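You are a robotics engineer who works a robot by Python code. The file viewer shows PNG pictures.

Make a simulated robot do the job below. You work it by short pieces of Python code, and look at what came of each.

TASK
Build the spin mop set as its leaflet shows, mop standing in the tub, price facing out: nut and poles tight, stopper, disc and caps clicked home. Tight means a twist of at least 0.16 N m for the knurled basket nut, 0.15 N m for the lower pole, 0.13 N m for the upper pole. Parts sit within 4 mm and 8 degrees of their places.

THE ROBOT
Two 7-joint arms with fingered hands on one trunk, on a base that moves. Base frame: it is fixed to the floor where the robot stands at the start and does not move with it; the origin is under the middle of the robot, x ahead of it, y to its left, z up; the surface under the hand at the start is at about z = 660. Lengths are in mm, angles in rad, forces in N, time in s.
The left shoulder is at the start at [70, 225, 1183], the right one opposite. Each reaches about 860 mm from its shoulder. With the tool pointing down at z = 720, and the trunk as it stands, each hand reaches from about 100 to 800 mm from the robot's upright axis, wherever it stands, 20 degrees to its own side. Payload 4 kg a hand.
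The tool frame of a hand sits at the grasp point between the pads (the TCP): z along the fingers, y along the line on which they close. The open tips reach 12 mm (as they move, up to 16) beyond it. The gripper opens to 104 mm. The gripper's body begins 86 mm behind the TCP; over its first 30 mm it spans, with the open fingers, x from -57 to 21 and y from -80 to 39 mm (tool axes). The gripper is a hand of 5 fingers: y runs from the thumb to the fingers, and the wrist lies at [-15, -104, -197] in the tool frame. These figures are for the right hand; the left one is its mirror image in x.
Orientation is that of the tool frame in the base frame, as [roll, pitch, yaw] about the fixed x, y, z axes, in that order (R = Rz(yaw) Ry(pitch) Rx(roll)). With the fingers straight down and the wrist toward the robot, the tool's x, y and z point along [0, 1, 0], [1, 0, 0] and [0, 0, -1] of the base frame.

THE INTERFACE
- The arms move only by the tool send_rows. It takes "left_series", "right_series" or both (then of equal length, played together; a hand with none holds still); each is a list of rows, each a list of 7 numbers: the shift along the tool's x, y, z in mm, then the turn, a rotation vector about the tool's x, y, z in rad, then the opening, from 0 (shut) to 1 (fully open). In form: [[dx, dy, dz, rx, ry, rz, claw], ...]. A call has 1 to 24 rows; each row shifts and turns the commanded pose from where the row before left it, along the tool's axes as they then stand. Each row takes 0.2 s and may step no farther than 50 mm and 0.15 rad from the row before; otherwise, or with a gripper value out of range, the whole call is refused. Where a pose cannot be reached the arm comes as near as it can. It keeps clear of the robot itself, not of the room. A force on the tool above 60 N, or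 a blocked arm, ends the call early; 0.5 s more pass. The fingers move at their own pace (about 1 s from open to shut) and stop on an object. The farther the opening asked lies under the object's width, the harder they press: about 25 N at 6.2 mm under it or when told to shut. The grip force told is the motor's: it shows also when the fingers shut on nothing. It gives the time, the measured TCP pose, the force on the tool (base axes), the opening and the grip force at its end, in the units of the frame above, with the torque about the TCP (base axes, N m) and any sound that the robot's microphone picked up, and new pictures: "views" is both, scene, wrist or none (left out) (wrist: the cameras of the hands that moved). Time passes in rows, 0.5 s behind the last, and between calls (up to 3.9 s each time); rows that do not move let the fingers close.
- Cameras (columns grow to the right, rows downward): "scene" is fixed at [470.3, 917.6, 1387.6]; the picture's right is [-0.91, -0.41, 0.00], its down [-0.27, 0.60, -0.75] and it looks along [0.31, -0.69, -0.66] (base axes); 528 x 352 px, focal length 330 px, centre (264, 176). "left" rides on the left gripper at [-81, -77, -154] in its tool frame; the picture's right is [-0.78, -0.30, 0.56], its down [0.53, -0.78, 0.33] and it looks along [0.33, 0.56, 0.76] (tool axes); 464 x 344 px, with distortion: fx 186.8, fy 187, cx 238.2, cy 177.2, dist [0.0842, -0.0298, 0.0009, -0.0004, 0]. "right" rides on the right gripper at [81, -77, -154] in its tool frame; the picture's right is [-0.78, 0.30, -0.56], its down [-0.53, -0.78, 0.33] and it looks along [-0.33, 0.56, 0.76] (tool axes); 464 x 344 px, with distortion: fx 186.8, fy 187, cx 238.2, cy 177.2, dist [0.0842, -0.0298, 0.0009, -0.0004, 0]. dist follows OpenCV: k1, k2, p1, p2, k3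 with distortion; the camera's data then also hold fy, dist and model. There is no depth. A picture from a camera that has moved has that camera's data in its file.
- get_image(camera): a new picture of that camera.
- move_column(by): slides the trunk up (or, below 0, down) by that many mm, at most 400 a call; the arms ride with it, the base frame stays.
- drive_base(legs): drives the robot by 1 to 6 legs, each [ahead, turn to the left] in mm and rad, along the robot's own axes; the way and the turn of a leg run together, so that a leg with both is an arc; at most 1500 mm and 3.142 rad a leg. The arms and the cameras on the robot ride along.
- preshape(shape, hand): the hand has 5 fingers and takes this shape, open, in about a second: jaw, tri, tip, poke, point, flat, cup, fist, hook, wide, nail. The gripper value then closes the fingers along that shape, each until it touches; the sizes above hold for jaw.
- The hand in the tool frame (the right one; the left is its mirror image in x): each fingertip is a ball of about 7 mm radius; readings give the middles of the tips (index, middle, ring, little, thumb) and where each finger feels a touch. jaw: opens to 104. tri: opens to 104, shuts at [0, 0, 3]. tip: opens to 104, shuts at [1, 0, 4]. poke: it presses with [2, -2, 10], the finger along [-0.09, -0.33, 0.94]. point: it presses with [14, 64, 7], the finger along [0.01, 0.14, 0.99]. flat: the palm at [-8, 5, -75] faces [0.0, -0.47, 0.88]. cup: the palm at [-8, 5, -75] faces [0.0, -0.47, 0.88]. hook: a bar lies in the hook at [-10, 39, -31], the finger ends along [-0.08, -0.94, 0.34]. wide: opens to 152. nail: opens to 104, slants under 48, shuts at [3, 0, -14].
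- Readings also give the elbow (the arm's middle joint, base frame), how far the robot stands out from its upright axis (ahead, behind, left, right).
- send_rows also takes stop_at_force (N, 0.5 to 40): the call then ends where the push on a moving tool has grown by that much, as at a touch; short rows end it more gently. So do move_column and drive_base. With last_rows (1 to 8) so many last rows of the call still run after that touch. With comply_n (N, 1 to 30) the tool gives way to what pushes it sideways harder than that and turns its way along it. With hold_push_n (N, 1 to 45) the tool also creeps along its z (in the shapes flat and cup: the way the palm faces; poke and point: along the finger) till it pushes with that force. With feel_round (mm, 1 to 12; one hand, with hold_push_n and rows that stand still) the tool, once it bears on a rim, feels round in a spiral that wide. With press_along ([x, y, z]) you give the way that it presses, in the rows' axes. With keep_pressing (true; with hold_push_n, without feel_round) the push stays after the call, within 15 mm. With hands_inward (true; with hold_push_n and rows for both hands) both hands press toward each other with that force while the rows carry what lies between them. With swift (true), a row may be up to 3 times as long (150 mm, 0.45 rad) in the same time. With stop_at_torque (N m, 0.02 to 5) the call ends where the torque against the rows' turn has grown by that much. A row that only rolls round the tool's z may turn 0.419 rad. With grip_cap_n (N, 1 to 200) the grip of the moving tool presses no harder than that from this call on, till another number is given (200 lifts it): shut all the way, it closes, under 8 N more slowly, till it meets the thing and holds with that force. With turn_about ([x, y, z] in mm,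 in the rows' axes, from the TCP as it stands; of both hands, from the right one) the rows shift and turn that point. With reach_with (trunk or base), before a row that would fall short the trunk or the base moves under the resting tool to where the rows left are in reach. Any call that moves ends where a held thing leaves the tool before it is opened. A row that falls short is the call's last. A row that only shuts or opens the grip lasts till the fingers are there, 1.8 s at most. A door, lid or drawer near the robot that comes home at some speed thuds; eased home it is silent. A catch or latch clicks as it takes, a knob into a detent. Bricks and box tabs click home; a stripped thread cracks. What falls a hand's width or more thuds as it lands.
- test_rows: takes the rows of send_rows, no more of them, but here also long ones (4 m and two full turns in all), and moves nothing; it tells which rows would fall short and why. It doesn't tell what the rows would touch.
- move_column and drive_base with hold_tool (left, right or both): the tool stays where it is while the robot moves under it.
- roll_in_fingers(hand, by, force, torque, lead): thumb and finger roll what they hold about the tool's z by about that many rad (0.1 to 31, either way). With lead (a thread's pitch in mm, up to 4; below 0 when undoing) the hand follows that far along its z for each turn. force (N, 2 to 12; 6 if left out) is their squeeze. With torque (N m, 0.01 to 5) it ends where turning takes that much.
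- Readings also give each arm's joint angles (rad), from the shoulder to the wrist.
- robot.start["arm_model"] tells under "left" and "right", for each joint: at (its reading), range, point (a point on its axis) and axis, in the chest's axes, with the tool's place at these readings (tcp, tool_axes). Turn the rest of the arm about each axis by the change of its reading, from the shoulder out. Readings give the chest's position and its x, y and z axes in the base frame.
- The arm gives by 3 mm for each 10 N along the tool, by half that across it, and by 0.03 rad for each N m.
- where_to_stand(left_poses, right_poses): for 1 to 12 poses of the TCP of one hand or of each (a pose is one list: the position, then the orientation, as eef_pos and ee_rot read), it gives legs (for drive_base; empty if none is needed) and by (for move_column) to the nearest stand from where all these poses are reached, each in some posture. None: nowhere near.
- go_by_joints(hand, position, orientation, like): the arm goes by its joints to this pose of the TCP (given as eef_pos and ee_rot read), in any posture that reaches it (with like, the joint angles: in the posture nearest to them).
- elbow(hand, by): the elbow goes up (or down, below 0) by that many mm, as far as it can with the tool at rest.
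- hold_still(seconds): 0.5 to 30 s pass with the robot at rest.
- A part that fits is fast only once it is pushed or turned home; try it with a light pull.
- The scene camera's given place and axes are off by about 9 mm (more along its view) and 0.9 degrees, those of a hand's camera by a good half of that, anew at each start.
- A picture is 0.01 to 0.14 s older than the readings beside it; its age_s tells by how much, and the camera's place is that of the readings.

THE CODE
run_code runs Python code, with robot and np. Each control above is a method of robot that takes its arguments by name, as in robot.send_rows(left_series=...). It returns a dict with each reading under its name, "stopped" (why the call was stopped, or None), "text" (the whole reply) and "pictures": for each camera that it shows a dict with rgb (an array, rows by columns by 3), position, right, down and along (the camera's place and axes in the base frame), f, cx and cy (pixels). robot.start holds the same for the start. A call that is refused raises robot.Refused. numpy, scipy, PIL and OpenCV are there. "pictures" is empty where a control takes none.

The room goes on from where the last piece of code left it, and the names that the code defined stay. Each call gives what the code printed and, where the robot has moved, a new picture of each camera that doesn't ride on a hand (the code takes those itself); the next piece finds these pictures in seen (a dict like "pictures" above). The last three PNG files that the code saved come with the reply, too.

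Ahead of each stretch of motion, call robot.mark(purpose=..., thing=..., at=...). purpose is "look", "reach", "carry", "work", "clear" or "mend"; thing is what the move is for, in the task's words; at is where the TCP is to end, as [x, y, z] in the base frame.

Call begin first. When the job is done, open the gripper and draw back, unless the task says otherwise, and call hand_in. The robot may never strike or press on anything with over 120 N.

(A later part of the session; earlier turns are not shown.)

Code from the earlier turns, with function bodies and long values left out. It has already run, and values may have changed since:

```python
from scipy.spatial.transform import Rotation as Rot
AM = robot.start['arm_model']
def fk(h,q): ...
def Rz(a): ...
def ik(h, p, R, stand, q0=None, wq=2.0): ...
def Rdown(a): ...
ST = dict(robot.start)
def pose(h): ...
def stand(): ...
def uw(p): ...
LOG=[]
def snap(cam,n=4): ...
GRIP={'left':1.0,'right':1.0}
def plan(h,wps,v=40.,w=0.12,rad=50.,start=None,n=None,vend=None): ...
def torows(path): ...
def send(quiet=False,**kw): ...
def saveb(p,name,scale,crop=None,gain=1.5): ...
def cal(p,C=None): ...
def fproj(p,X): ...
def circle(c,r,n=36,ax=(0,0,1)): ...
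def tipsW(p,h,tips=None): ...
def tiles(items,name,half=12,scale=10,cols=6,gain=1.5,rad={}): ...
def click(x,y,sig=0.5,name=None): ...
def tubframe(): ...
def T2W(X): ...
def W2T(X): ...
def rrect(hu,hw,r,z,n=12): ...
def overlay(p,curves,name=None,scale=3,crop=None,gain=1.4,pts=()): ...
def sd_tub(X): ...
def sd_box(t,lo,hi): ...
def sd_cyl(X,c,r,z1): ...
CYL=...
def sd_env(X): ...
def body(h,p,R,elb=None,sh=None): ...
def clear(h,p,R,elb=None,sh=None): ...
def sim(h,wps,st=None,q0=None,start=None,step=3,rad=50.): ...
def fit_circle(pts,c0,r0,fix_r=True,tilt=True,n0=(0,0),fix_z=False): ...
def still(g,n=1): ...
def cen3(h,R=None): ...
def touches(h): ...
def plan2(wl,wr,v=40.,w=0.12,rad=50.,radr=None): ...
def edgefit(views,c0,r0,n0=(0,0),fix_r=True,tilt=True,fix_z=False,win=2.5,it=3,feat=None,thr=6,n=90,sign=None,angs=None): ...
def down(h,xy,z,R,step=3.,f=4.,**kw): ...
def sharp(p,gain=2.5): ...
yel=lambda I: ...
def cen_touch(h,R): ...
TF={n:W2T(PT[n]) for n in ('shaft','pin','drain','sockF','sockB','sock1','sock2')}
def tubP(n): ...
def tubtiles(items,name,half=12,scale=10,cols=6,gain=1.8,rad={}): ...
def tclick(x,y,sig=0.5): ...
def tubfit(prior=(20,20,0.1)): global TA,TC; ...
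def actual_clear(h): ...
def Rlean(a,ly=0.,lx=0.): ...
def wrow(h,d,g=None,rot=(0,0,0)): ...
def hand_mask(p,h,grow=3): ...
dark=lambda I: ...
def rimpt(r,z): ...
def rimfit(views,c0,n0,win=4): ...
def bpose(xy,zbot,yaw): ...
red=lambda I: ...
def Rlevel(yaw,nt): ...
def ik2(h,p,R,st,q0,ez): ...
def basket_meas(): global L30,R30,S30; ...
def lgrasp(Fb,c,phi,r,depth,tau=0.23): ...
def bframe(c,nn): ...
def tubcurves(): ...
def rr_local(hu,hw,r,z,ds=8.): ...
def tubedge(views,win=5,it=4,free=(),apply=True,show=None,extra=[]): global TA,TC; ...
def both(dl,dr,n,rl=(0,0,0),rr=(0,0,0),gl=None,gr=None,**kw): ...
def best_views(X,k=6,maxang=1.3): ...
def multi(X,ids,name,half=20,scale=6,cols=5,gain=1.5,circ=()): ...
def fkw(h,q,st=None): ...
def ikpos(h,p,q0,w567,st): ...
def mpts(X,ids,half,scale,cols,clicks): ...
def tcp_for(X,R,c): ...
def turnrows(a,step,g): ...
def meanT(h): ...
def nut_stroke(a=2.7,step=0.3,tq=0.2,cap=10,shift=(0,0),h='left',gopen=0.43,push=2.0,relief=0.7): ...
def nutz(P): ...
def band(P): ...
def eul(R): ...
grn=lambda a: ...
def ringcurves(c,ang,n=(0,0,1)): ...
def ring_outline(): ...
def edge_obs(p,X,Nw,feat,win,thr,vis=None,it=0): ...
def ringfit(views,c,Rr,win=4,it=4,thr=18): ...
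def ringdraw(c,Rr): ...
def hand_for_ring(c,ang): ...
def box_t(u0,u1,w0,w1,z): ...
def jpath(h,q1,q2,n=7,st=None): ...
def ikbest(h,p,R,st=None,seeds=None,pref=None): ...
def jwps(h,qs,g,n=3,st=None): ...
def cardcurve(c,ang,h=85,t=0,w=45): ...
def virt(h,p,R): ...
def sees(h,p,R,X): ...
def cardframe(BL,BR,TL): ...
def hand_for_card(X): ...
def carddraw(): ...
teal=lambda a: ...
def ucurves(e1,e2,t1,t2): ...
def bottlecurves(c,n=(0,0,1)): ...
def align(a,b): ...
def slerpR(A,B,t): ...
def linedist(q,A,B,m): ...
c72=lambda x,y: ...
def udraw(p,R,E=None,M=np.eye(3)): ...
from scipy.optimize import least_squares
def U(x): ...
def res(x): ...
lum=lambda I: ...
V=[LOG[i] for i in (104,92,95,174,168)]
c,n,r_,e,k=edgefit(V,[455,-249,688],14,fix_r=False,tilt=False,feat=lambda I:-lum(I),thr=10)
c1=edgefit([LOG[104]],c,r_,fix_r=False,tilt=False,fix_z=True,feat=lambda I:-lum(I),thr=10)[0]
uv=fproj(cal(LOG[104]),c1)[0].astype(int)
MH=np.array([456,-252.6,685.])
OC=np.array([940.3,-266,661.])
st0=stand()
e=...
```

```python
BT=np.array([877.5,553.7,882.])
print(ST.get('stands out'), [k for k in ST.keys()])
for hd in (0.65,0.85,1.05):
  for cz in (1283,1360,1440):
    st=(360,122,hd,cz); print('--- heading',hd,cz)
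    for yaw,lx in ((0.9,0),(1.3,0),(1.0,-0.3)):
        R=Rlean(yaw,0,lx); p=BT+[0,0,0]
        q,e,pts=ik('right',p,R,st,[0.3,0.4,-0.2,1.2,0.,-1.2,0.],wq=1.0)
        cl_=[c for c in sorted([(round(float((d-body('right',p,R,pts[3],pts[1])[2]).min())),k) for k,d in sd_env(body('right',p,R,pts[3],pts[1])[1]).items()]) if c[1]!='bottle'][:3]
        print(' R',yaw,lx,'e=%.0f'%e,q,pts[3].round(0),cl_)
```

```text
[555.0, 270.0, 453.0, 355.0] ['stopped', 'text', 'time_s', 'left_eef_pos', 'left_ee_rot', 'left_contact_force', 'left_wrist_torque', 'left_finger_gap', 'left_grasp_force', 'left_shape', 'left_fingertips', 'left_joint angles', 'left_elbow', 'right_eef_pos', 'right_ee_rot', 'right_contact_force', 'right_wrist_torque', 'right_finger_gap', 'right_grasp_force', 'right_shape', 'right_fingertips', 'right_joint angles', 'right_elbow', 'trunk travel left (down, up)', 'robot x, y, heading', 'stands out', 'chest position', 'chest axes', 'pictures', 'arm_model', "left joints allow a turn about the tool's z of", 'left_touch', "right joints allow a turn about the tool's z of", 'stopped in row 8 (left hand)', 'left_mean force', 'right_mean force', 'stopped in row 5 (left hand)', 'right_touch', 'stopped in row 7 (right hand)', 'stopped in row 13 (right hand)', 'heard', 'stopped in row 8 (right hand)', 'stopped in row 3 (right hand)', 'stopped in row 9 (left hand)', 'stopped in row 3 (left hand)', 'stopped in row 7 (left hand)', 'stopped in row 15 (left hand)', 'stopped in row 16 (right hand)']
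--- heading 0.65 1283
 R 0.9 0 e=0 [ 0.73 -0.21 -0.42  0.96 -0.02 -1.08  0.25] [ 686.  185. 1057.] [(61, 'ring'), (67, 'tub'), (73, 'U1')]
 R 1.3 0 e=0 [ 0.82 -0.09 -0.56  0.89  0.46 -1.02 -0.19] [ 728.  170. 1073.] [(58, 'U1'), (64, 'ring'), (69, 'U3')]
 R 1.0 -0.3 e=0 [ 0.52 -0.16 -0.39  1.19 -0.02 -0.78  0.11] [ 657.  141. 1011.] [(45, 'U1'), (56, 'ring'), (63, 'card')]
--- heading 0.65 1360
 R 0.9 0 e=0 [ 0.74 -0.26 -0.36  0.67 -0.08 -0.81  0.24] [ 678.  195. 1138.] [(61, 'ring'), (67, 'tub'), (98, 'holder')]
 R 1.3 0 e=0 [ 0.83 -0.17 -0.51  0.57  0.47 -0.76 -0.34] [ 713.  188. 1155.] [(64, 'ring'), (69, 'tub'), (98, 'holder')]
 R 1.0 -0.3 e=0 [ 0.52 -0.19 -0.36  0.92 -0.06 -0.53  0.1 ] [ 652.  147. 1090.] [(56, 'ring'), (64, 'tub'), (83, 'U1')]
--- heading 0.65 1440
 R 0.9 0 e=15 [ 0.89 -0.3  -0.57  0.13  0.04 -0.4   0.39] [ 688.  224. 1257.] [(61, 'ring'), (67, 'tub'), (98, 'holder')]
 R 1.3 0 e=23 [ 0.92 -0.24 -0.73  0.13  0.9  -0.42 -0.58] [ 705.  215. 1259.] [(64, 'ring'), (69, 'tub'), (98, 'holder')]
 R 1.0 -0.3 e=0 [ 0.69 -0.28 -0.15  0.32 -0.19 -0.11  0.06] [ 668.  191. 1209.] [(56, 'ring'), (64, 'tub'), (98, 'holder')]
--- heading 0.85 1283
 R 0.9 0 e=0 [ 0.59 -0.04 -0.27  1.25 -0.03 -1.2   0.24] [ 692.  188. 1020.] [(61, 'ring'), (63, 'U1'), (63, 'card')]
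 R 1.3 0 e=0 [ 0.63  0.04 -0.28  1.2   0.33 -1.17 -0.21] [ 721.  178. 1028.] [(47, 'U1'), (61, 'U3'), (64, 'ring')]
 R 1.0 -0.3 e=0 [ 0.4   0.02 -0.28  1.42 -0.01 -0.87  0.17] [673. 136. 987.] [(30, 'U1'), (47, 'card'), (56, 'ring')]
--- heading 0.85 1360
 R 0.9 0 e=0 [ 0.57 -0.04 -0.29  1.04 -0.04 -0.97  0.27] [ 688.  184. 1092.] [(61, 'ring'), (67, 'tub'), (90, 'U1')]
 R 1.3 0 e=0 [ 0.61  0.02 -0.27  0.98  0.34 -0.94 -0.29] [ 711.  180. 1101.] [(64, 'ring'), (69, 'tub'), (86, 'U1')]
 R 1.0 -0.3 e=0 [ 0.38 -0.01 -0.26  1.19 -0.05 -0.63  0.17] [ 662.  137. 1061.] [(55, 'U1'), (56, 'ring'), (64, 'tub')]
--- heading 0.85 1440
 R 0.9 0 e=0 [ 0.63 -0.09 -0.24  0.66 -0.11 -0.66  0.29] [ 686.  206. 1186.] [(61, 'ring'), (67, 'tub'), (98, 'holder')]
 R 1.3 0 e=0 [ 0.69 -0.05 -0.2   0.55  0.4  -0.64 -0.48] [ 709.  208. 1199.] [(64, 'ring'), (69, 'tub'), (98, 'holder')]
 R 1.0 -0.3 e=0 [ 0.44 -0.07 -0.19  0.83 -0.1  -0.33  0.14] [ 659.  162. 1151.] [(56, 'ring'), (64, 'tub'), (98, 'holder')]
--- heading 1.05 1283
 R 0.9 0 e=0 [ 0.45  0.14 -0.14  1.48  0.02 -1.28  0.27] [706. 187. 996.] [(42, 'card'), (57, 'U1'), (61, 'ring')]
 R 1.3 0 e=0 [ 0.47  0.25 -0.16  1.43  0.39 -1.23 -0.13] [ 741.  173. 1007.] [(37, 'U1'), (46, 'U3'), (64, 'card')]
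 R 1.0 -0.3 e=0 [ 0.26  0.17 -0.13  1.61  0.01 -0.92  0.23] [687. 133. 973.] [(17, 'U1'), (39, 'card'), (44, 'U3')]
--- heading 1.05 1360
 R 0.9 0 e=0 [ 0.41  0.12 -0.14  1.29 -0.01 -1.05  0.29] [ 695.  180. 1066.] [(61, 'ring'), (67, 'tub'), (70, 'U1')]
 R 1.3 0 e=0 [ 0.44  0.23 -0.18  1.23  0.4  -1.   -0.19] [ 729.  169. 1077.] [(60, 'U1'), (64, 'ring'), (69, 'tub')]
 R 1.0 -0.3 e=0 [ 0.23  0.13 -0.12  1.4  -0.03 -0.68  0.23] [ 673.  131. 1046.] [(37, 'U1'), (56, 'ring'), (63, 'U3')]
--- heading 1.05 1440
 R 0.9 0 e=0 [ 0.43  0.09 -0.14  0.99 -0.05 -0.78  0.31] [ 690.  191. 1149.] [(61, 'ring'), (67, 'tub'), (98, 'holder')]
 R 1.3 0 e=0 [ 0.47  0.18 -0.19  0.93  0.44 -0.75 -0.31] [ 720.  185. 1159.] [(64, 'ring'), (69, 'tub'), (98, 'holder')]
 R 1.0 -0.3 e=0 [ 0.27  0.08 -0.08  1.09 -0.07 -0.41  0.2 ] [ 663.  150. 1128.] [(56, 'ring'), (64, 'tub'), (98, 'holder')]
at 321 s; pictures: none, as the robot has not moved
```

```python
p,R=pose('right'); wv=R[:,2]
RC=Rdown(-0.3)
pc=np.r_[OC[:2],661+10+3.5]
GRIP['right']=0.9
wC=[(p-70*wv+[0,0,5],R,0.9),([830,-140,890],slerpR(R,RC,0.5),0.7),(pc+[-10,8,110],RC,0.5),(pc+[0,0,45],RC,0.48)]
q=sim('right',wC+[(pc,RC,0.48)],step=2)
GRIP['right']=0
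TD=np.array([614.8,586.6,661.])
for yaw in (0.2,0.5,0.8):
  for z in (860,920):
    P=np.array([625,600,z]); Rl=Rdown(yaw); st=(360,122,0.7,1350)
    q,e,pts=ik('left',P,Rl,st,ST['left_joint angles'],wq=1.)
    print(yaw,z,'e=%.0f'%e,q,pts[3].round(0),clear('left',P,Rl,pts[3],pts[1]),sees('left',P,Rl,[BT,TD+[0,0,70]]))
```

```text
[777.  67. 914.] e=0 [-0.34  0.22 -0.2   1.75  2.14 -0.53 -0.46] elb [ 341. -169.  973.] [(16, 'palm', 'U3'), (23, 'palm', 'U2')]
[766.  16. 916.] e=0 [-0.39  0.29 -0.1   1.76  2.21 -0.61 -0.45] elb [ 327. -195.  983.] [(68, 'palm', 'U3'), (74, 'palm', 'U2')]
[781. -39. 909.] e=0 [-0.39  0.53 -0.11  1.83  2.1  -0.45 -0.28] elb [ 341. -268. 1012.] [(124, 'palm', 'U2'), (124, 'palm', 'U3')]
[801. -81. 901.] e=0 [-0.29  0.88 -0.3   1.88  1.96 -0.19 -0.01] elb [ 387. -353. 1072.] [(161, 'palm', 'U2'), (165, 'palm', 'U3')]
[ 821. -122.  893.] e=0 [-0.26  0.87 -0.18  1.9   1.2  -0.39  0.63] elb [ 393. -353. 1071.] [(196, 'palm', 'U2'), (202, 'palm', 'U3')]
[ 846. -159.  873.] e=0 [-0.15  0.85 -0.18  1.85  0.93 -0.6   0.74] elb [ 417. -347. 1062.] [(206, 'cam', 'U3'), (208, 'cam', 'U2')]
[ 876. -194.  842.] e=0 [ 0.01  0.8  -0.26  1.73  0.71 -0.76  0.75] elb [ 452. -335. 1050.] [(190, 'cam', 'U2'), (195, 'cam', 'U3')]
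[ 906. -229.  810.] e=0 [ 0.17  0.73 -0.36  1.57  0.5  -0.87  0.72] elb [ 490. -317. 1040.] [(176, 'palm', 'table'), (183, 'cam', 'U2')]
[ 934. -261.  757.] e=0 [ 0.31  0.62 -0.45  1.28  0.31 -0.83  0.66] elb [ 531. -287. 1028.] [(127, 'palm', 'table'), (173, 'palm', 'wall')]
[ 940. -266.  685.] e=0 [ 0.38  0.5  -0.5   0.94  0.28 -0.59  0.61] elb [ 556. -253. 1018.] [(55, 'palm', 'table'), (166, 'palm', 'wall')]
[ 940. -266.  674.] e=0 [ 0.4   0.48 -0.5   0.87  0.28 -0.55  0.61] elb [ 561. -247. 1017.] [(44, 'palm', 'table'), (166, 'palm', 'wall')]
0.2 860 e=0 [ 0.17  0.49 -0.42  1.66  0.58 -0.97 -0.11] [ 225.  496. 1062.] [(142, 'palm', 'tub'), (158, 'palm', 'ring')] (array([ 566.,  506., 1015.]), [((229, 27), 'ok'), ((296, 233), 'ok')])
0.2 920 e=0 [ 0.21  0.54 -0.4   1.81  0.61 -1.12 -0.03] [ 223.  514. 1073.] [(176, 'palm', 'tub'), (187, 'palm', 'ring')] (array([ 566.,  506., 1075.]), [((251, 63), 'ok'), ((308, 237), 'ok')])
0.5 860 e=0 [ 0.09  0.35 -0.33  1.71  0.25 -1.05  0.18] [ 237.  452. 1041.] [(146, 'palm', 'tub'), (159, 'palm', 'teal')] (array([ 597.,  493., 1015.]), [((282, -8), 'NO'), ((295, 236), 'ok')])
0.5 920 e=0 [ 0.14  0.41 -0.34  1.87  0.3  -1.22  0.24] [ 236.  476. 1051.] [(179, 'palm', 'tub'), (191, 'palm', 'ring')] (array([ 597.,  493., 1075.]), [((298, 39), 'ok'), ((307, 239), 'ok')])
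0.8 860 e=0 [ 0.08  0.26 -0.33  1.73 -0.02 -1.14  0.51] [ 251.  428. 1032.] [(150, 'palm', 'tub'), (159, 'palm', 'teal')] (array([ 630.,  489., 1015.]), [((358, -42), 'NO'), ((292, 239), 'ok')])
0.8 920 e=0 [ 0.14  0.33 -0.36  1.88  0.04 -1.32  0.54] [ 252.  454. 1041.] [(182, 'palm', 'tub'), (194, 'palm', 'ring')] (array([ 630.,  489., 1075.]), [((363, 20), 'ok'), ((304, 241), 'ok')])
at 321 s; pictures: none, as the robot has not moved
```

```python
def sph(q,c,r,n=48): return circle(c,r,n,np.array(c)-q['position'])
pl,Rl=pose('left')
N,X,rr=body('left',pl,Rl,np.array(ST['left_elbow']))
Rr=LOG[177]; q=cal(Rr)
overlay(Rr,[sph(q,x,r) for x,r in zip(X[:8],rr[:8])],'r.png',5,crop=(0,100,220,290))
Rr=LOG[173]; q=cal(Rr)
overlay(Rr,[sph(q,x,r) for x,r in zip(X[:8],rr[:8])],'r2.png',5,crop=(0,100,220,290))
pr,Rr_=pose('right'); N,X,rr=body('right',pr,Rr_,np.array(ST['right_elbow'])); L=LOG[178]; q=cal(L)
overlay(L,[sph(q,x,r) for x,r in zip(X[:8],rr[:8])],'l.png',6,crop=(200,0,400,170))
```

```text
at 321 s; pictures: r.png, r2.png, l.png
```

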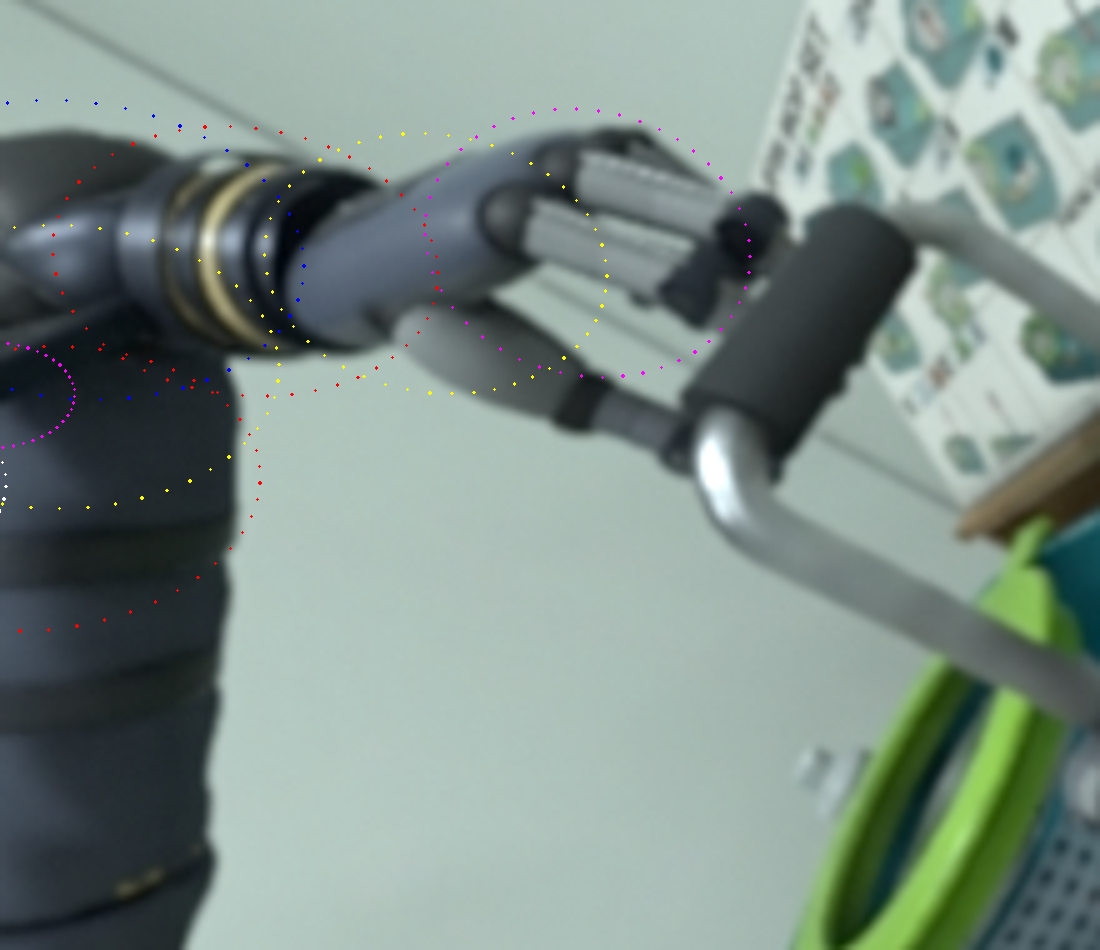

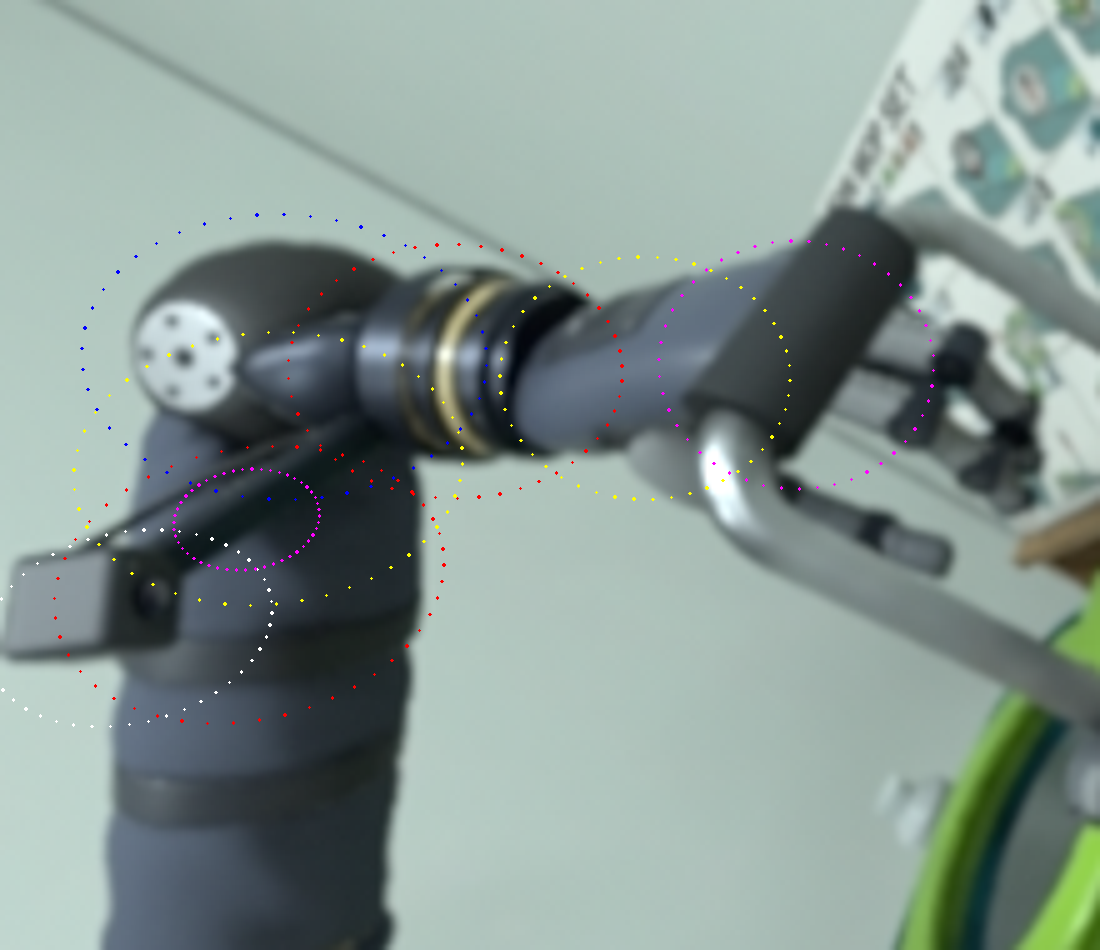

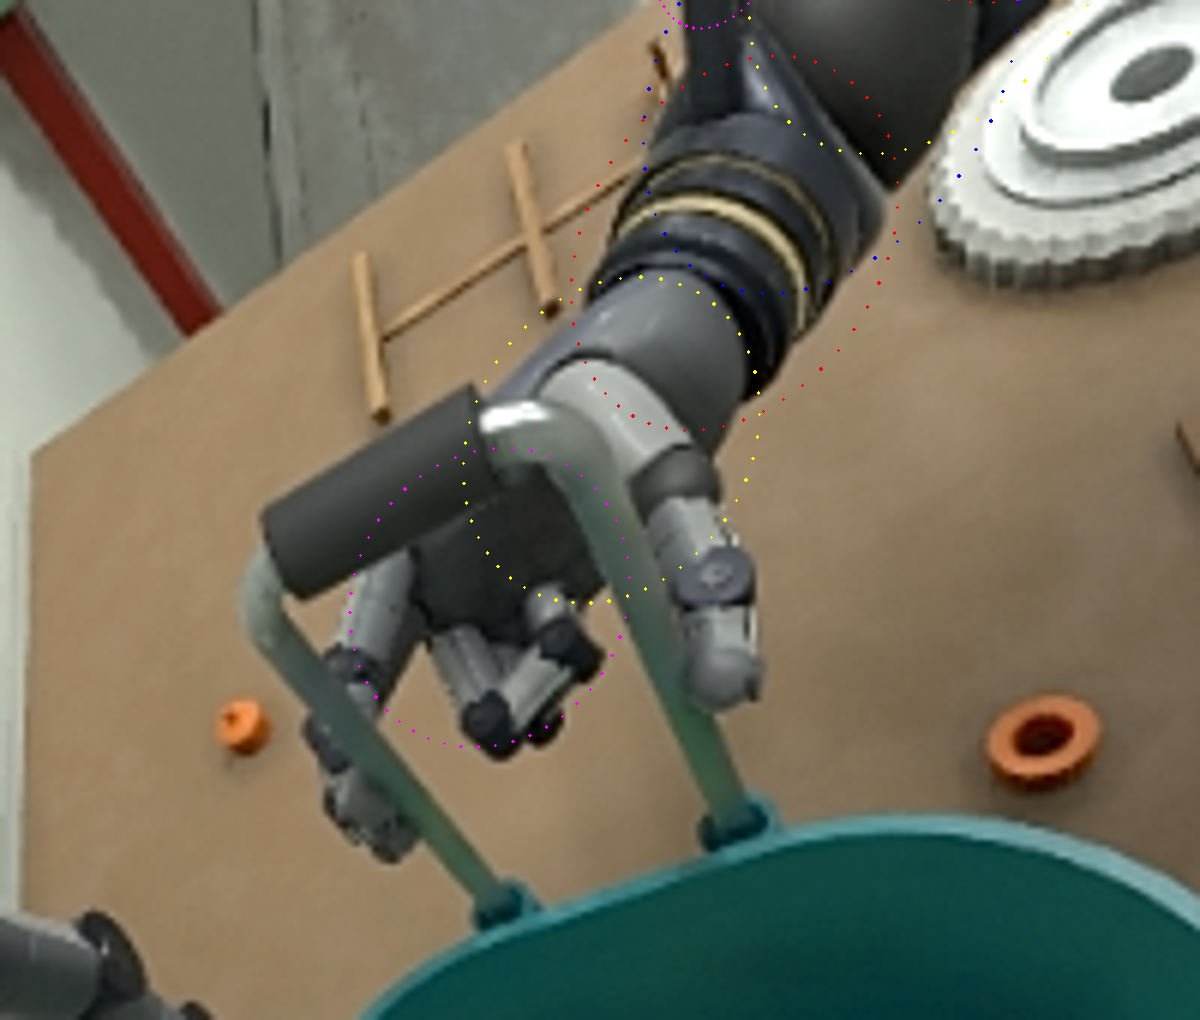

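```python
print(TF)
HB=[('palm',[-35,15,-72],23),('palm',[2,15,-72],22),('palm',[-35,-12,-98],23),('palm',[2,-12,-98],22),('palm',[-15,-38,-115],32),('thumb',[3,-42,-75],20),('thumb',[0,-52,-40],13),('fing',[0,50,-35],18),('fing',[-35,25,-45],22),
    ('flange',[-15,-56,-133],34),('flange',[-15,-72,-154],34),('yoke',[-47,-92,-181],15),('yoke',[17,-92,-181],15),('wrist',[-15,-104,-197],42),('cam',[85,-83,-162],20),('cam',[58,-83,-165],11),('cam',[35,-80,-163],12)]
def body(h,p,R,elb=None,sh=None):
    m=1 if h=='right' else -1
    N=[s[0] for s in HB]; X=[p+R@(np.array(s[1])*[m,1,1]) for s in HB]; r=[s[2] for s in HB]
    if elb is not None:
        wr=X[13]
        for f in np.linspace(0.1,1,10): N.append('fore' if f<1 else 'elbow'); X.append(wr+(elb-wr)*f); r.append(38+8*f if f<1 else 52)
        if sh is not None:
            for f in (0.15,0.3,0.5): N.append('upper'); X.append(elb+(sh-elb)*f); r.append(55)
    return N,np.array(X),np.array(r)
BOX={'card':([-134,-104,800],[-128,-12,911]),'U':([-42,-246,790],[40,-234,996]),'Ugrip':([-28,-251,985],[26,-229,1008]),'tabF':([-146,90,835],[-100,130,857]),'tabB':([100,90,835],[146,130,857])}
for k in ('card','U1','U2','U3'): CYL.pop(k,None)
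CYL['ring']=(np.array([847.4,409.8,0]),112,857)
_sd_env0=sd_env if '_sd_env0' not in globals() else _sd_env0
def sd_env(X):
    o=_sd_env0(X); t=W2T(X)
    for k,(a,b) in BOX.items(): o[k]=sd_box(t,a,b)
    return o
def clear(h,p,R,elb=None,sh=None,skip=(),n=2):
    N,X,r=body(h,np.array(p,float),R,elb,sh); best=[]
    for k,d in sd_env(X).items():
        if k in skip: continue
        d=d-r; i=d.argmin(); best.append((round(float(d[i])),N[i],k))
    return sorted(best)[:n]
PIN=tubP('pin'); print(PIN)
P=np.r_[PIN[:2],722]
for h in ('right','left'):
  for ly in (-0.2,0,0.2):
    print(h,ly,[(round(y,1),)+clear(h,P,Rlean(y,ly),skip=('table',))[0] for y in np.arange(-2.4,1.61,0.2)])
```

```text
{'shaft': array([  0.  , 110.19, 760.94]), 'pin': array([  -0.  , -110.19,  688.87]), 'drain': array([-62.15,  -0.5 , 677.28]), 'sockF': array([-134.49,  109.45,  849.85]), 'sockB': array([133.4 , 110.44, 849.56]), 'sock1': array([ -33.91, -240.4 ,  844.71]), 'sock2': array([  35.16, -240.68,  845.7 ]), 'st': array([-62.15,  -0.5 , 714.  ]), 'holder': array([  0.48, 257.  , 812.69])}
[803.45 193.88 688.87]
right -0.2 [(np.float64(-2.4), 3, 'cam', 'tub'), (np.float64(-2.2), 1, 'cam', 'tub'), (np.float64(-2.0), -3, 'cam', 'tub'), (np.float64(-1.8), -4, 'cam', 'tub'), (np.float64(-1.6), 6, 'cam', 'tub'), (np.float64(-1.4), -3, 'cam', 'ring'), (np.float64(-1.2), -13, 'cam', 'ring'), (np.float64(-1.0), -13, 'cam', 'ring'), (np.float64(-0.8), -13, 'cam', 'ring'), (np.float64(-0.6), -13, 'cam', 'ring'), (np.float64(-0.4), -13, 'cam', 'ring'), (np.float64(-0.2), -17, 'wrist', 'card'), (np.float64(0.0), -19, 'wrist', 'card'), (np.float64(0.2), -13, 'cam', 'card'), (np.float64(0.4), -20, 'cam', 'card'), (np.float64(0.6), -13, 'cam', 'card'), (np.float64(0.8), -4, 'cam', 'card'), (np.float64(1.0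), -2, 'wrist', 'U'), (np.float64(1.2), -17, 'wrist', 'U'), (np.float64(1.4), -23, 'wrist', 'U'), (np.float64(1.6), -25, 'wrist', 'U')]
right 0 [(np.float64(-2.4), 14, 'flange', 'ring'), (np.float64(-2.2), 8, 'flange', 'ring'), (np.float64(-2.0), 6, 'flange', 'ring'), (np.float64(-1.8), 7, 'flange', 'ring'), (np.float64(-1.6), 12, 'flange', 'ring'), (np.float64(-1.4), 9, 'cam', 'ring'), (np.float64(-1.2), 7, 'cam', 'ring'), (np.float64(-1.0), 3, 'wrist', 'card'), (np.float64(-0.8), -7, 'wrist', 'card'), (np.float64(-0.6), -14, 'wrist', 'card'), (np.float64(-0.4), -18, 'wrist', 'card'), (np.float64(-0.2), -9, 'wrist', 'card'), (np.float64(0.0), 9, 'wrist', 'card'), (np.float64(0.2), -2, 'cam', 'card'), (np.float64(0.4), -9, 'cam', 'card'), (np.float64(0.6), -9, 'cam', 'card'), (np.float64(0.8), -14, 'wrist', 'U'), (np.float64(1.0), -21, 'wrist', 'U'), (np.float64(1.2), -23, 'wrist', 'U'), (np.float64(1.4), -22, 'wrist', 'U'), (np.float64(1.6), -16, 'wrist', 'U')]
right 0.2 [(np.float64(-2.4), -7, 'flange', 'ring'), (np.float64(-2.2), -6, 'flange', 'ring'), (np.float64(-2.0), -1, 'flange', 'ring'), (np.float64(-1.8), 9, 'flange', 'ring'), (np.float64(-1.6), 15, 'wrist', 'card'), (np.float64(-1.4), -2, 'wrist', 'card'), (np.float64(-1.2), -16, 'wrist', 'card'), (np.float64(-1.0), -25, 'wrist', 'card'), (np.float64(-0.8), -30, 'wrist', 'card'), (np.float64(-0.6), -23, 'wrist', 'card'), (np.float64(-0.4), -1, 'wrist', 'card'), (np.float64(-0.2), 17, 'flange', 'tub'), (np.float64(0.0), 16, 'cam', 'card'), (np.float64(0.2), 1, 'yoke', 'U'), (np.float64(0.4), -17, 'wrist', 'U'), (np.float64(0.6), -30, 'wrist', 'U'), (np.float64(0.8), -35, 'wrist', 'U'), (np.float64(1.0), -35, 'wrist', 'U'), (np.float64(1.2), -30, 'wrist', 'U'), (np.float64(1.4), -15, 'wrist', 'U'), (np.float64(1.6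), 8, 'wrist', 'U')]
left -0.2 [(np.float64(-2.4), 13, 'flange', 'tub'), (np.float64(-2.2), 20, 'flange', 'tub'), (np.float64(-2.0), 25, 'cam', 'ring'), (np.float64(-1.8), 13, 'flange', 'ring'), (np.float64(-1.6), 2, 'flange', 'ring'), (np.float64(-1.4), -5, 'flange', 'ring'), (np.float64(-1.2), -7, 'flange', 'ring'), (np.float64(-1.0), -5, 'flange', 'ring'), (np.float64(-0.8), 3, 'flange', 'ring'), (np.float64(-0.6), 11, 'wrist', 'card'), (np.float64(-0.4), -5, 'wrist', 'card'), (np.float64(-0.2), -18, 'wrist', 'card'), (np.float64(0.0), -27, 'wrist', 'card'), (np.float64(0.2), -31, 'wrist', 'card'), (np.float64(0.4), -18, 'wrist', 'card'), (np.float64(0.6), 1, 'yoke', 'card'), (np.float64(0.8), 6, 'cam', 'U'), (np.float64(1.0), 8, 'cam', 'U'), (np.float64(1.2), 0, 'wrist', 'U'), (np.float64(1.4), -22, 'wrist', 'U'), (np.float64(1.6), -32, 'wrist', 'U')]
left 0 [(np.float64(-2.4), 7, 'cam', 'ring'), (np.float64(-2.2), 8, 'cam', 'ring'), (np.float64(-2.0), 15, 'flange', 'ring'), (np.float64(-1.8), 8, 'flange', 'ring'), (np.float64(-1.6), 6, 'flange', 'ring'), (np.float64(-1.4), -1, 'cam', 'card'), (np.float64(-1.2), -8, 'cam', 'card'), (np.float64(-1.0), -9, 'cam', 'card'), (np.float64(-0.8), 9, 'wrist', 'card'), (np.float64(-0.6), -3, 'wrist', 'card'), (np.float64(-0.4), -12, 'wrist', 'card'), (np.float64(-0.2), -17, 'wrist', 'card'), (np.float64(0.0), -15, 'wrist', 'card'), (np.float64(0.2), -7, 'cam', 'U'), (np.float64(0.4), -13, 'cam', 'U'), (np.float64(0.6), -15, 'cam', 'U'), (np.float64(0.8), -12, 'cam', 'U'), (np.float64(1.0), -8, 'wrist', 'U'), (np.float64(1.2), -18, 'wrist', 'U'), (np.float64(1.4), -23, 'wrist', 'U'), (np.float64(1.6), -23, 'wrist', 'U')]
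left 0.2 [(np.float64(-2.4), -13, 'cam', 'ring'), (np.float64(-2.2), -10, 'cam', 'ring'), (np.float64(-2.0), 5, 'flange', 'ring'), (np.float64(-1.8), -5, 'cam', 'card'), (np.float64(-1.6), -20, 'cam', 'card'), (np.float64(-1.4), -16, 'cam', 'card'), (np.float64(-1.2), -12, 'cam', 'card'), (np.float64(-1.0), -3, 'wrist', 'card'), (np.float64(-0.8), -13, 'wrist', 'card'), (np.float64(-0.6), -18, 'wrist', 'card'), (np.float64(-0.4), -18, 'wrist', 'card'), (np.float64(-0.2), -3, 'cam', 'tub'), (np.float64(0.0), -4, 'cam', 'U'), (np.float64(0.2), -17, 'cam', 'U'), (np.float64(0.4), -14, 'cam', 'U'), (np.float64(0.6), -16, 'cam', 'U'), (np.float64(0.8), -19, 'wrist', 'U'), (np.float64(1.0), -24, 'wrist', 'U'), (np.float64(1.2), -25, 'wrist', 'U'), (np.float64(1.4), -21, 'wrist', 'U'), (np.float64(1.6), -13, 'wrist', 'U')]
at 321 s; pictures: none, as the robot has not moved
```

```python
out=[]
for ly in (0,0.1,0.2,0.3,0.4):
    row=[]
    for y in np.arange(-0.5,0.31,0.1):
        c=clear('right',P,Rlean(y,ly),skip=('table',))[0]; row.append('%.1f:%d %s/%s'%(y,c[0],c[1][:2],c[2][:2]))
    print(ly,' | '.join(row))
for hd in (-0.4,0,0.3):
  for cz in (1283,1350):
    for y,ly in ((0.05,0),(0,0.1),(-0.1,0.2),(-0.2,0.3)):
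        R=Rlean(y,ly); q,e,pts=ik('right',P,R,(360,122,hd,cz),[0.2,0.1,-0.4,1.2,0.,-1.,0.2],wq=1.0)
        print(hd,cz,y,ly,'e=%.0f'%e,q,pts[3].round(0),clear('right',P,R,pts[3],pts[1],skip=('table',),n=3))
```

```text
0 -0.5:-17 wr/ca | -0.4:-18 wr/ca | -0.3:-15 wr/ca | -0.2:-9 wr/ca | -0.1:0 wr/ca | -0.0:9 wr/ca | 0.1:4 ca/ca | 0.2:-2 ca/ca | 0.3:-6 ca/ca
0.1 -0.5:-21 wr/ca | -0.4:-14 wr/ca | -0.3:-5 wr/ca | -0.2:6 wr/ca | -0.1:16 wr/ca | -0.0:13 ca/ca | 0.1:8 ca/ca | 0.2:5 ca/ca | 0.3:2 ca/ca
0.2 -0.5:-12 wr/ca | -0.4:-1 wr/ca | -0.3:11 wr/ca | -0.2:17 fl/tu | -0.1:18 fl/tu | -0.0:16 ca/ca | 0.1:13 yo/U | 0.2:1 yo/U | 0.3:-7 yo/U
0.3 -0.5:3 wr/ca | -0.4:6 fl/tu | -0.3:7 fl/tu | -0.2:8 fl/tu | -0.1:8 fl/tu | -0.0:7 fl/tu | 0.1:1 wr/U | 0.2:-12 wr/U | 0.3:-24 wr/U
0.4 -0.5:-5 fl/tu | -0.4:-4 fl/tu | -0.3:-3 fl/tu | -0.2:-4 fl/tu | -0.1:-4 fl/tu | -0.0:-6 fl/tu | 0.1:-11 wr/U | 0.2:-24 wr/U | 0.3:-36 wr/U
-0.4 1283 0.05 0 e=0 [ 0.24 -0.38 -1.05  0.94 -0.44 -0.9   0.84] [466. -16. 994.] [(7, 'cam', 'card'), (21, 'cam', 'tub'), (51, 'yoke', 'U')]
-0.4 1283 0 0.1 e=0 [ 0.17 -0.38 -0.93  0.99 -0.45 -0.83  0.8 ] [449. -11. 989.] [(13, 'cam', 'card'), (25, 'flange', 'tub'), (40, 'yoke', 'U')]
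-0.4 1283 -0.1 0.2 e=0 [ 0.12 -0.38 -0.86  1.02 -0.48 -0.79  0.87] [436.  -6. 986.] [(18, 'flange', 'tub'), (20, 'cam', 'card'), (38, 'yoke', 'U')]
-0.4 1283 -0.2 0.3 e=0 [ 0.07 -0.38 -0.8   1.04 -0.52 -0.73  0.95] [423.  -1. 984.] [(8, 'flange', 'tub'), (25, 'cam', 'card'), (37, 'flange', 'U')]
-0.4 1350 0.05 0 e=11 [ 0.48 -0.38 -1.57  0.63 -0.17 -0.74  1.3 ] [ 518.  -36. 1084.] [(7, 'cam', 'card'), (21, 'cam', 'tub'), (50, 'fore', 'U')]
-0.4 1350 0 0.1 e=4 [ 0.48 -0.38 -1.56  0.6  -0.16 -0.67  1.38] [ 519.  -36. 1085.] [(13, 'cam', 'card'), (25, 'flange', 'tub'), (40, 'yoke', 'U')]
-0.4 1350 -0.1 0.2 e=0 [ 0.38 -0.38 -1.3   0.6  -0.36 -0.61  1.39] [ 498.  -28. 1074.] [(18, 'flange', 'tub'), (20, 'cam', 'card'), (38, 'yoke', 'U')]
-0.4 1350 -0.2 0.3 e=0 [ 0.28 -0.38 -1.06  0.63 -0.55 -0.55  1.42] [ 476.  -20. 1065.] [(8, 'flange', 'tub'), (25, 'cam', 'card'), (37, 'flange', 'U')]
0 1283 0.05 0 e=0 [ 0.03 -0.24 -0.61  1.32 -0.6  -0.97  0.75] [457. -14. 966.] [(7, 'cam', 'card'), (21, 'cam', 'tub'), (51, 'yoke', 'U')]
0 1283 0 0.1 e=0 [-0.   -0.24 -0.55  1.35 -0.55 -0.91  0.75] [446. -14. 965.] [(13, 'cam', 'card'), (25, 'flange', 'tub'), (40, 'yoke', 'U')]
0 1283 -0.1 0.2 e=0 [-0.06 -0.28 -0.47  1.37 -0.57 -0.83  0.8 ] [429.  -2. 968.] [(18, 'flange', 'tub'), (20, 'cam', 'card'), (38, 'yoke', 'U')]
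0 1283 -0.2 0.3 e=0 [-0.11 -0.32 -0.4   1.38 -0.59 -0.75  0.87] [415.   7. 972.] [(8, 'flange', 'tub'), (25, 'cam', 'card'), (37, 'flange', 'U')]
0 1350 0.05 0 e=0 [ 0.1  -0.25 -0.6   1.01 -0.69 -0.77  0.92] [ 478.   -9. 1037.] [(7, 'cam', 'card'), (21, 'cam', 'tub'), (51, 'yoke', 'U')]
0 1350 0 0.1 e=0 [ 0.06 -0.27 -0.5   1.05 -0.66 -0.69  0.9 ] [ 465.   -7. 1036.] [(13, 'cam', 'card'), (25, 'flange', 'tub'), (40, 'yoke', 'U')]
0 1350 -0.1 0.2 e=0 [ 0.01 -0.3  -0.41  1.07 -0.69 -0.62  0.96] [ 452.    1. 1037.] [(18, 'flange', 'tub'), (20, 'cam', 'card'), (38, 'yoke', 'U')]
0 1350 -0.2 0.3 e=0 [-0.03 -0.35 -0.3   1.08 -0.73 -0.52  1.  ] [ 438.   15. 1042.] [(8, 'flange', 'tub'), (25, 'cam', 'card'), (37, 'flange', 'U')]
0.3 1283 0.05 0 e=0 [-0.09 -0.13 -0.4   1.55 -0.6  -1.02  0.79] [466. -28. 957.] [(7, 'cam', 'card'), (21, 'cam', 'tub'), (51, 'yoke', 'U')]
0.3 1283 0 0.1 e=0 [-0.14 -0.16 -0.33  1.58 -0.56 -0.94  0.79] [451. -23. 959.] [(13, 'cam', 'card'), (25, 'flange', 'tub'), (40, 'yoke', 'U')]
0.3 1283 -0.1 0.2 e=0 [-0.18 -0.22 -0.25  1.59 -0.57 -0.86  0.84] [434. -11. 964.] [(18, 'flange', 'tub'), (20, 'cam', 'card'), (38, 'yoke', 'U')]
0.3 1283 -0.2 0.3 e=0 [-0.23 -0.3  -0.15  1.6  -0.58 -0.75  0.86] [415.   9. 972.] [(8, 'flange', 'tub'), (25, 'cam', 'card'), (37, 'flange', 'U')]
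0.3 1350 0.05 0 e=0 [-0.04 -0.13 -0.39  1.28 -0.67 -0.84  0.95] [ 483.  -23. 1023.] [(7, 'cam', 'card'), (21, 'cam', 'tub'), (51, 'yoke', 'U')]
0.3 1350 0 0.1 e=0 [-0.09 -0.17 -0.29  1.31 -0.64 -0.74  0.92] [ 467.  -16. 1025.] [(13, 'cam', 'card'), (25, 'flange', 'tub'), (40, 'yoke', 'U')]
0.3 1350 -0.1 0.2 e=0 [-0.12 -0.24 -0.18  1.32 -0.66 -0.65  0.95] [ 450.   -2. 1030.] [(18, 'flange', 'tub'), (20, 'cam', 'card'), (38, 'yoke', 'U')]
0.3 1350 -0.2 0.3 e=0 [-0.16 -0.36 -0.    1.32 -0.68 -0.51  0.91] [ 432.   29. 1041.] [(8, 'flange', 'tub'), (25, 'cam', 'card'), (37, 'flange', 'U')]
at 321 s; pictures: none, as the robot has not moved
```

```python
p,R=pose('right'); wv=R[:,2]
robot.mark(purpose='clear',thing='U-handle',at=[float(v) for v in p-70*wv])
r=send(right=[wrow('right',[0,0,0.7],0.93)],quiet=True)
p,R=pose('right')
wC=[(p-70*wv+[0,0,5],R,0.93),([830,-140,890],slerpR(R,RC,0.5),0.7),(pc+[-10,8,110],RC,0.5),(pc+[0,0,40],RC,0.48)]
PLw=np.array([845,330,1000.]); RLw=Rdown(-0.45)
wl=[(PLw,RLw,0.5)]
sim('left',wl,step=3)
robot.mark(purpose='reach',thing='orange bottle cap',at=[float(v) for v in pc])
rl,rr_=plan2(wl,wC)
r=send(left=rl,right=rr_)
Rr=snap('right',6); L=snap('left',4); print(Rr['id'],L['id'])
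cs=[circle(OC+[0,0,16.5],15),circle(OC,15)]
overlay(Rr,cs,'r.png',5,crop=(150,150,350,330)); saveb(L,'l.png',2)
```

```text
[850. 200. 999.] e=0 [ 0.74  0.51 -0.69  1.78  1.27 -1.48 -0.59] elb [ 640.  498. 1077.] [(79, 'fing', 'Ugrip'), (83, 'fing', 'U')]
[848. 236. 999.] e=0 [ 0.65  0.61 -0.61  1.91  1.16 -1.42 -0.35] elb [ 609.  527. 1073.] [(118, 'fing', 'Ugrip'), (122, 'fing', 'U')]
[ 847.  282. 1000.] e=0 [ 0.52  0.71 -0.51  2.05  0.99 -1.39 -0.04] elb [ 573.  555. 1070.] [(159, 'thumb', 'card'), (166, 'fing', 'ring')]
[ 845.  326. 1000.] e=0 [ 0.41  0.77 -0.42  2.14  0.81 -1.41  0.25] elb [ 544.  571. 1069.] [(155, 'thumb', 'card'), (160, 'fing', 'ring')]
[ 845.  330. 1000.] e=0 [ 0.41  0.77 -0.41  2.14  0.8  -1.42  0.28] elb [ 542.  572. 1068.] [(155, 'thumb', 'card'), (160, 'fing', 'ring')]
t=326.6 stopped=None
 left p=[848.3 297.4 999.7] yaw=-0.705 z=[-0.002, -0.002, -1.0] F=[0.0, -0.3, -0.4] T=[-0.03, 0.02, -0.02] gap=47.9 gf=0.0 elbow=[563.0, 564.4, 1074.5] q=[0.5, 0.75, -0.49, 2.08, 0.94, -1.37, 0.07]
 right p=[ 882.5 -201.9  831.3] yaw=-0.281 z=[0.1, 0.376, -0.921] F=[-0.7, -0.6, -0.3] T=[0.01, 0.02, 0.01] gap=60.4 gf=0.0 elbow=[623.5, -367.3, 1266.1] q=[1.57, 0.98, -2.55, 1.69, 2.88, 0.39, -0.39]
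 right hand out of reach, approached as far as the arm can: row 13 (row 13: joint 3, 5 at its end (1 is at the shoulder); short by 17.0 mm and 0.087 rad) | left joints allow a turn about the tool's z of: [3.316, -1.222] | right joints allow a turn about the tool's z of: [0.0, -0.349]
179 180
at 327 s; pictures: scene, r.png, l.png
```

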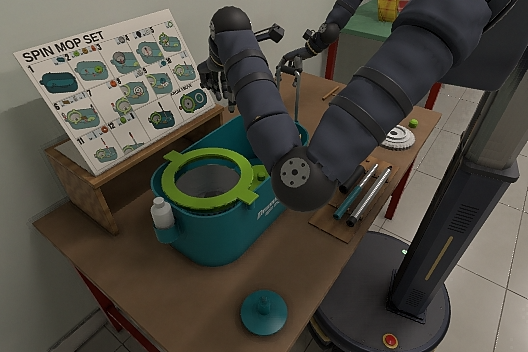

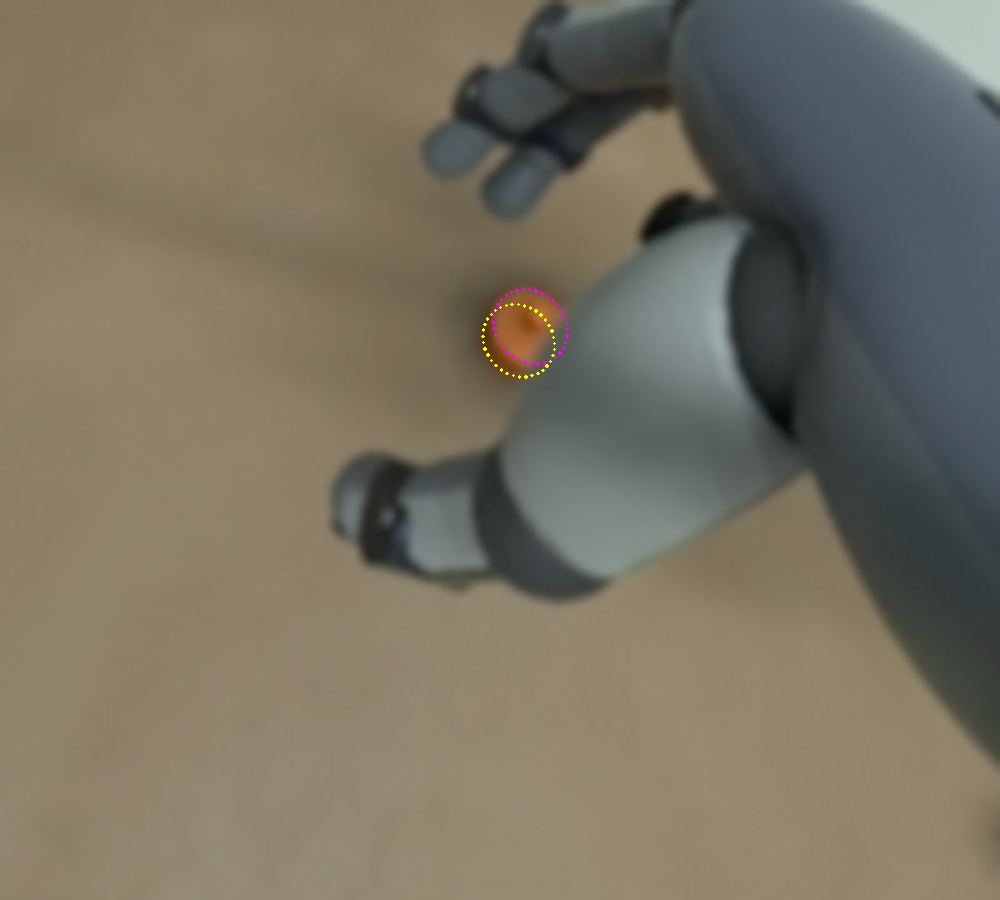

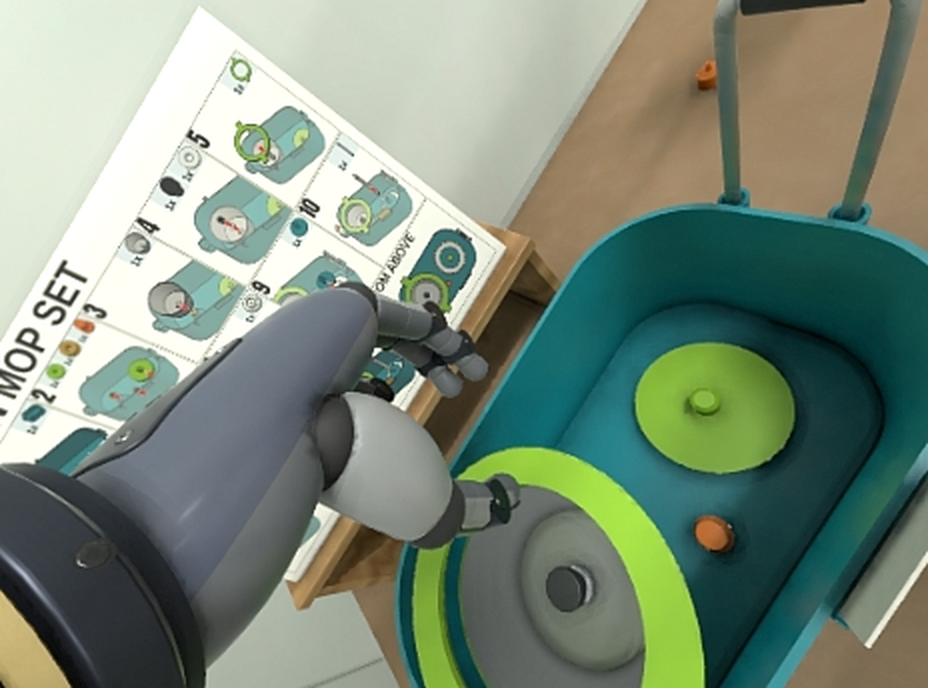

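```python
q0=np.array(ST['right_joint angles'])
for dz in (70,110):
    P1=pc+[-3,3,dz]
    q1,e,pts=ik('right',P1,RC,stand(),[0.35,0.5,-0.45,1.2,0.25,-0.8,0.6],wq=1.0); print(q1,e)
    jpath('right',q0,q1)
```

```text
[ 0.31  0.57 -0.41  1.22  0.29 -0.8   0.61] 0.0005572366014860426
   [ 881. -201.  833.] [ 0.1   0.37 -0.92] yaw -0.28 [ 1.57  0.98 -2.55  1.69  2.88  0.39 -0.39] elb [ 624. -371. 1267.] [(178, 'fing', 'table')]
   [913. -82. 858.] [ 0.05  0.53 -0.85] yaw 0.05 [ 1.36  0.91 -2.19  1.61  2.45  0.2  -0.22] elb [ 638. -354. 1227.] [(133, 'cam', 'Ugrip')]
   [925.  -9. 875.] [ 0.    0.57 -0.82] yaw 0.28 [ 1.15  0.84 -1.83  1.53  2.01 -0.   -0.05] elb [ 642. -336. 1183.] [(94, 'cam', 'Ugrip')]
   [945.  11. 875.] [ 0.01  0.52 -0.85] yaw 0.37 [ 0.94  0.78 -1.48  1.46  1.58 -0.2   0.11] elb [ 633. -319. 1138.] [(76, 'cam', 'Ugrip')]
   [973. -25. 852.] [ 0.07  0.41 -0.91] yaw 0.30 [ 0.73  0.71 -1.12  1.38  1.15 -0.4   0.28] elb [ 612. -303. 1094.] [(83, 'cam', 'U')]
   [ 984. -120.  806.] [ 0.1   0.22 -0.97] yaw 0.07 [ 0.52  0.64 -0.76  1.3   0.72 -0.6   0.44] elb [ 579. -288. 1054.] [(126, 'cam', 'U')]
   [ 937. -263.  744.] [-0. -0. -1.] yaw -0.30 [ 0.31  0.57 -0.41  1.22  0.29 -0.8   0.61] elb [ 534. -274. 1020.] [(101, 'fing', 'table')]
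[ 0.3   0.62 -0.38  1.36  0.32 -0.91  0.62] 0.0015640129386268774
   [ 881. -201.  833.] [ 0.1   0.37 -0.92] yaw -0.28 [ 1.57  0.98 -2.55  1.69  2.88  0.39 -0.39] elb [ 624. -371. 1267.] [(178, 'fing', 'table')]
   [903. -75. 859.] [ 0.02  0.55 -0.84] yaw 0.06 [ 1.36  0.92 -2.19  1.64  2.45  0.18 -0.22] elb [ 636. -355. 1227.] [(131, 'cam', 'Ugrip')]
   [906.   1. 879.] [-0.05  0.58 -0.81] yaw 0.30 [ 1.15  0.86 -1.83  1.58  2.02 -0.04 -0.05] elb [ 638. -340. 1184.] [(88, 'thumb', 'U')]
   [921.  21. 882.] [-0.05  0.53 -0.84] yaw 0.41 [ 0.93  0.8  -1.47  1.52  1.6  -0.26  0.12] elb [ 628. -325. 1140.] [(74, 'cam', 'Ugrip')]
   [950. -15. 865.] [ 0.01  0.41 -0.91] yaw 0.35 [ 0.72  0.74 -1.1   1.47  1.17 -0.48  0.28] elb [ 607. -312. 1098.] [(79, 'cam', 'Ugrip')]
   [ 970. -112.  830.] [ 0.06  0.23 -0.97] yaw 0.10 [ 0.51  0.68 -0.74  1.41  0.75 -0.69  0.45] elb [ 573. -300. 1060.] [(119, 'cam', 'U')]
   [ 937. -263.  784.] [ 0. -0. -1.] yaw -0.30 [ 0.3   0.62 -0.38  1.36  0.32 -0.91  0.62] elb [ 529. -288. 1028.] [(141, 'fing', 'table')]
at 327 s; pictures: none, as the robot has not moved
```

```python
def swivel(h,p,R,q0,q3s,st=None):
    st=st or stand(); Rb=Rz(st[2]); pb=np.array([st[0],st[1],st[3]]); pl=Rb.T@(p-pb); Rl=Rb.T@R; q=np.array(q0,float)
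    for i,t in enumerate(q3s):
        def f(x):
            a,B,_=fk(h,x); return np.r_[a-pl,300*Rot.from_matrix(B@Rl.T).as_rotvec(),300*(x[2]-t),0.3*(x-q)]
        q=least_squares(f,q).x
        if i%4==0: print(q.round(2),((Rb@fk(h,q)[2].T).T+pb)[3].round(0))
p,R=pose('right')
swivel('right',p,R,q0,np.linspace(q0[2],-0.4,33))
print(robot.test_rows(right_series=torows(plan('right',[(pc+[0,0,70],RC,0.5)])))['text'])
```

```text
[ 1.57  0.98 -2.55  1.68  2.87  0.39 -0.37] [ 625. -370. 1266.]
[ 1.4   1.08 -2.28  1.68  3.1   0.37 -0.74] [ 596. -386. 1241.]
[ 1.21  1.13 -2.01  1.68  3.28  0.37 -1.04] [ 574. -393. 1220.]
[ 1.    1.16 -1.74  1.68  3.43  0.39 -1.29] [ 556. -397. 1200.]
[ 0.8   1.16 -1.47  1.68  3.55  0.42 -1.49] [ 539. -397. 1180.]
[ 0.59  1.14 -1.21  1.68  3.64  0.46 -1.68] [ 523. -395. 1160.]
[ 0.4   1.09 -0.94  1.68  3.72  0.52 -1.87] [ 506. -389. 1136.]
[ 0.22  1.01 -0.67  1.68  3.79  0.59 -2.07] [ 487. -376. 1106.]
[ 0.08  0.87 -0.4   1.68  3.82  0.7  -2.3 ] [ 467. -350. 1067.]
right hand would fall short: row 2, 3, 4 (row 2: joint 3, 5 at its end (1 is at the shoulder); short by 34.0 mm and 0.122 rad; another posture of the arm reaches the last pose; with reach_with the robot looks for a place from which the rows are in reach)
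right fingertips at the last pose, as now bent (base frame): [[977.0, -267.0, 742.0], [971.0, -284.0, 742.0], [925.0, -287.0, 801.0], [920.0, -298.0, 808.0], [902.0, -254.0, 742.0]]
at 327 s; pictures: scene
```

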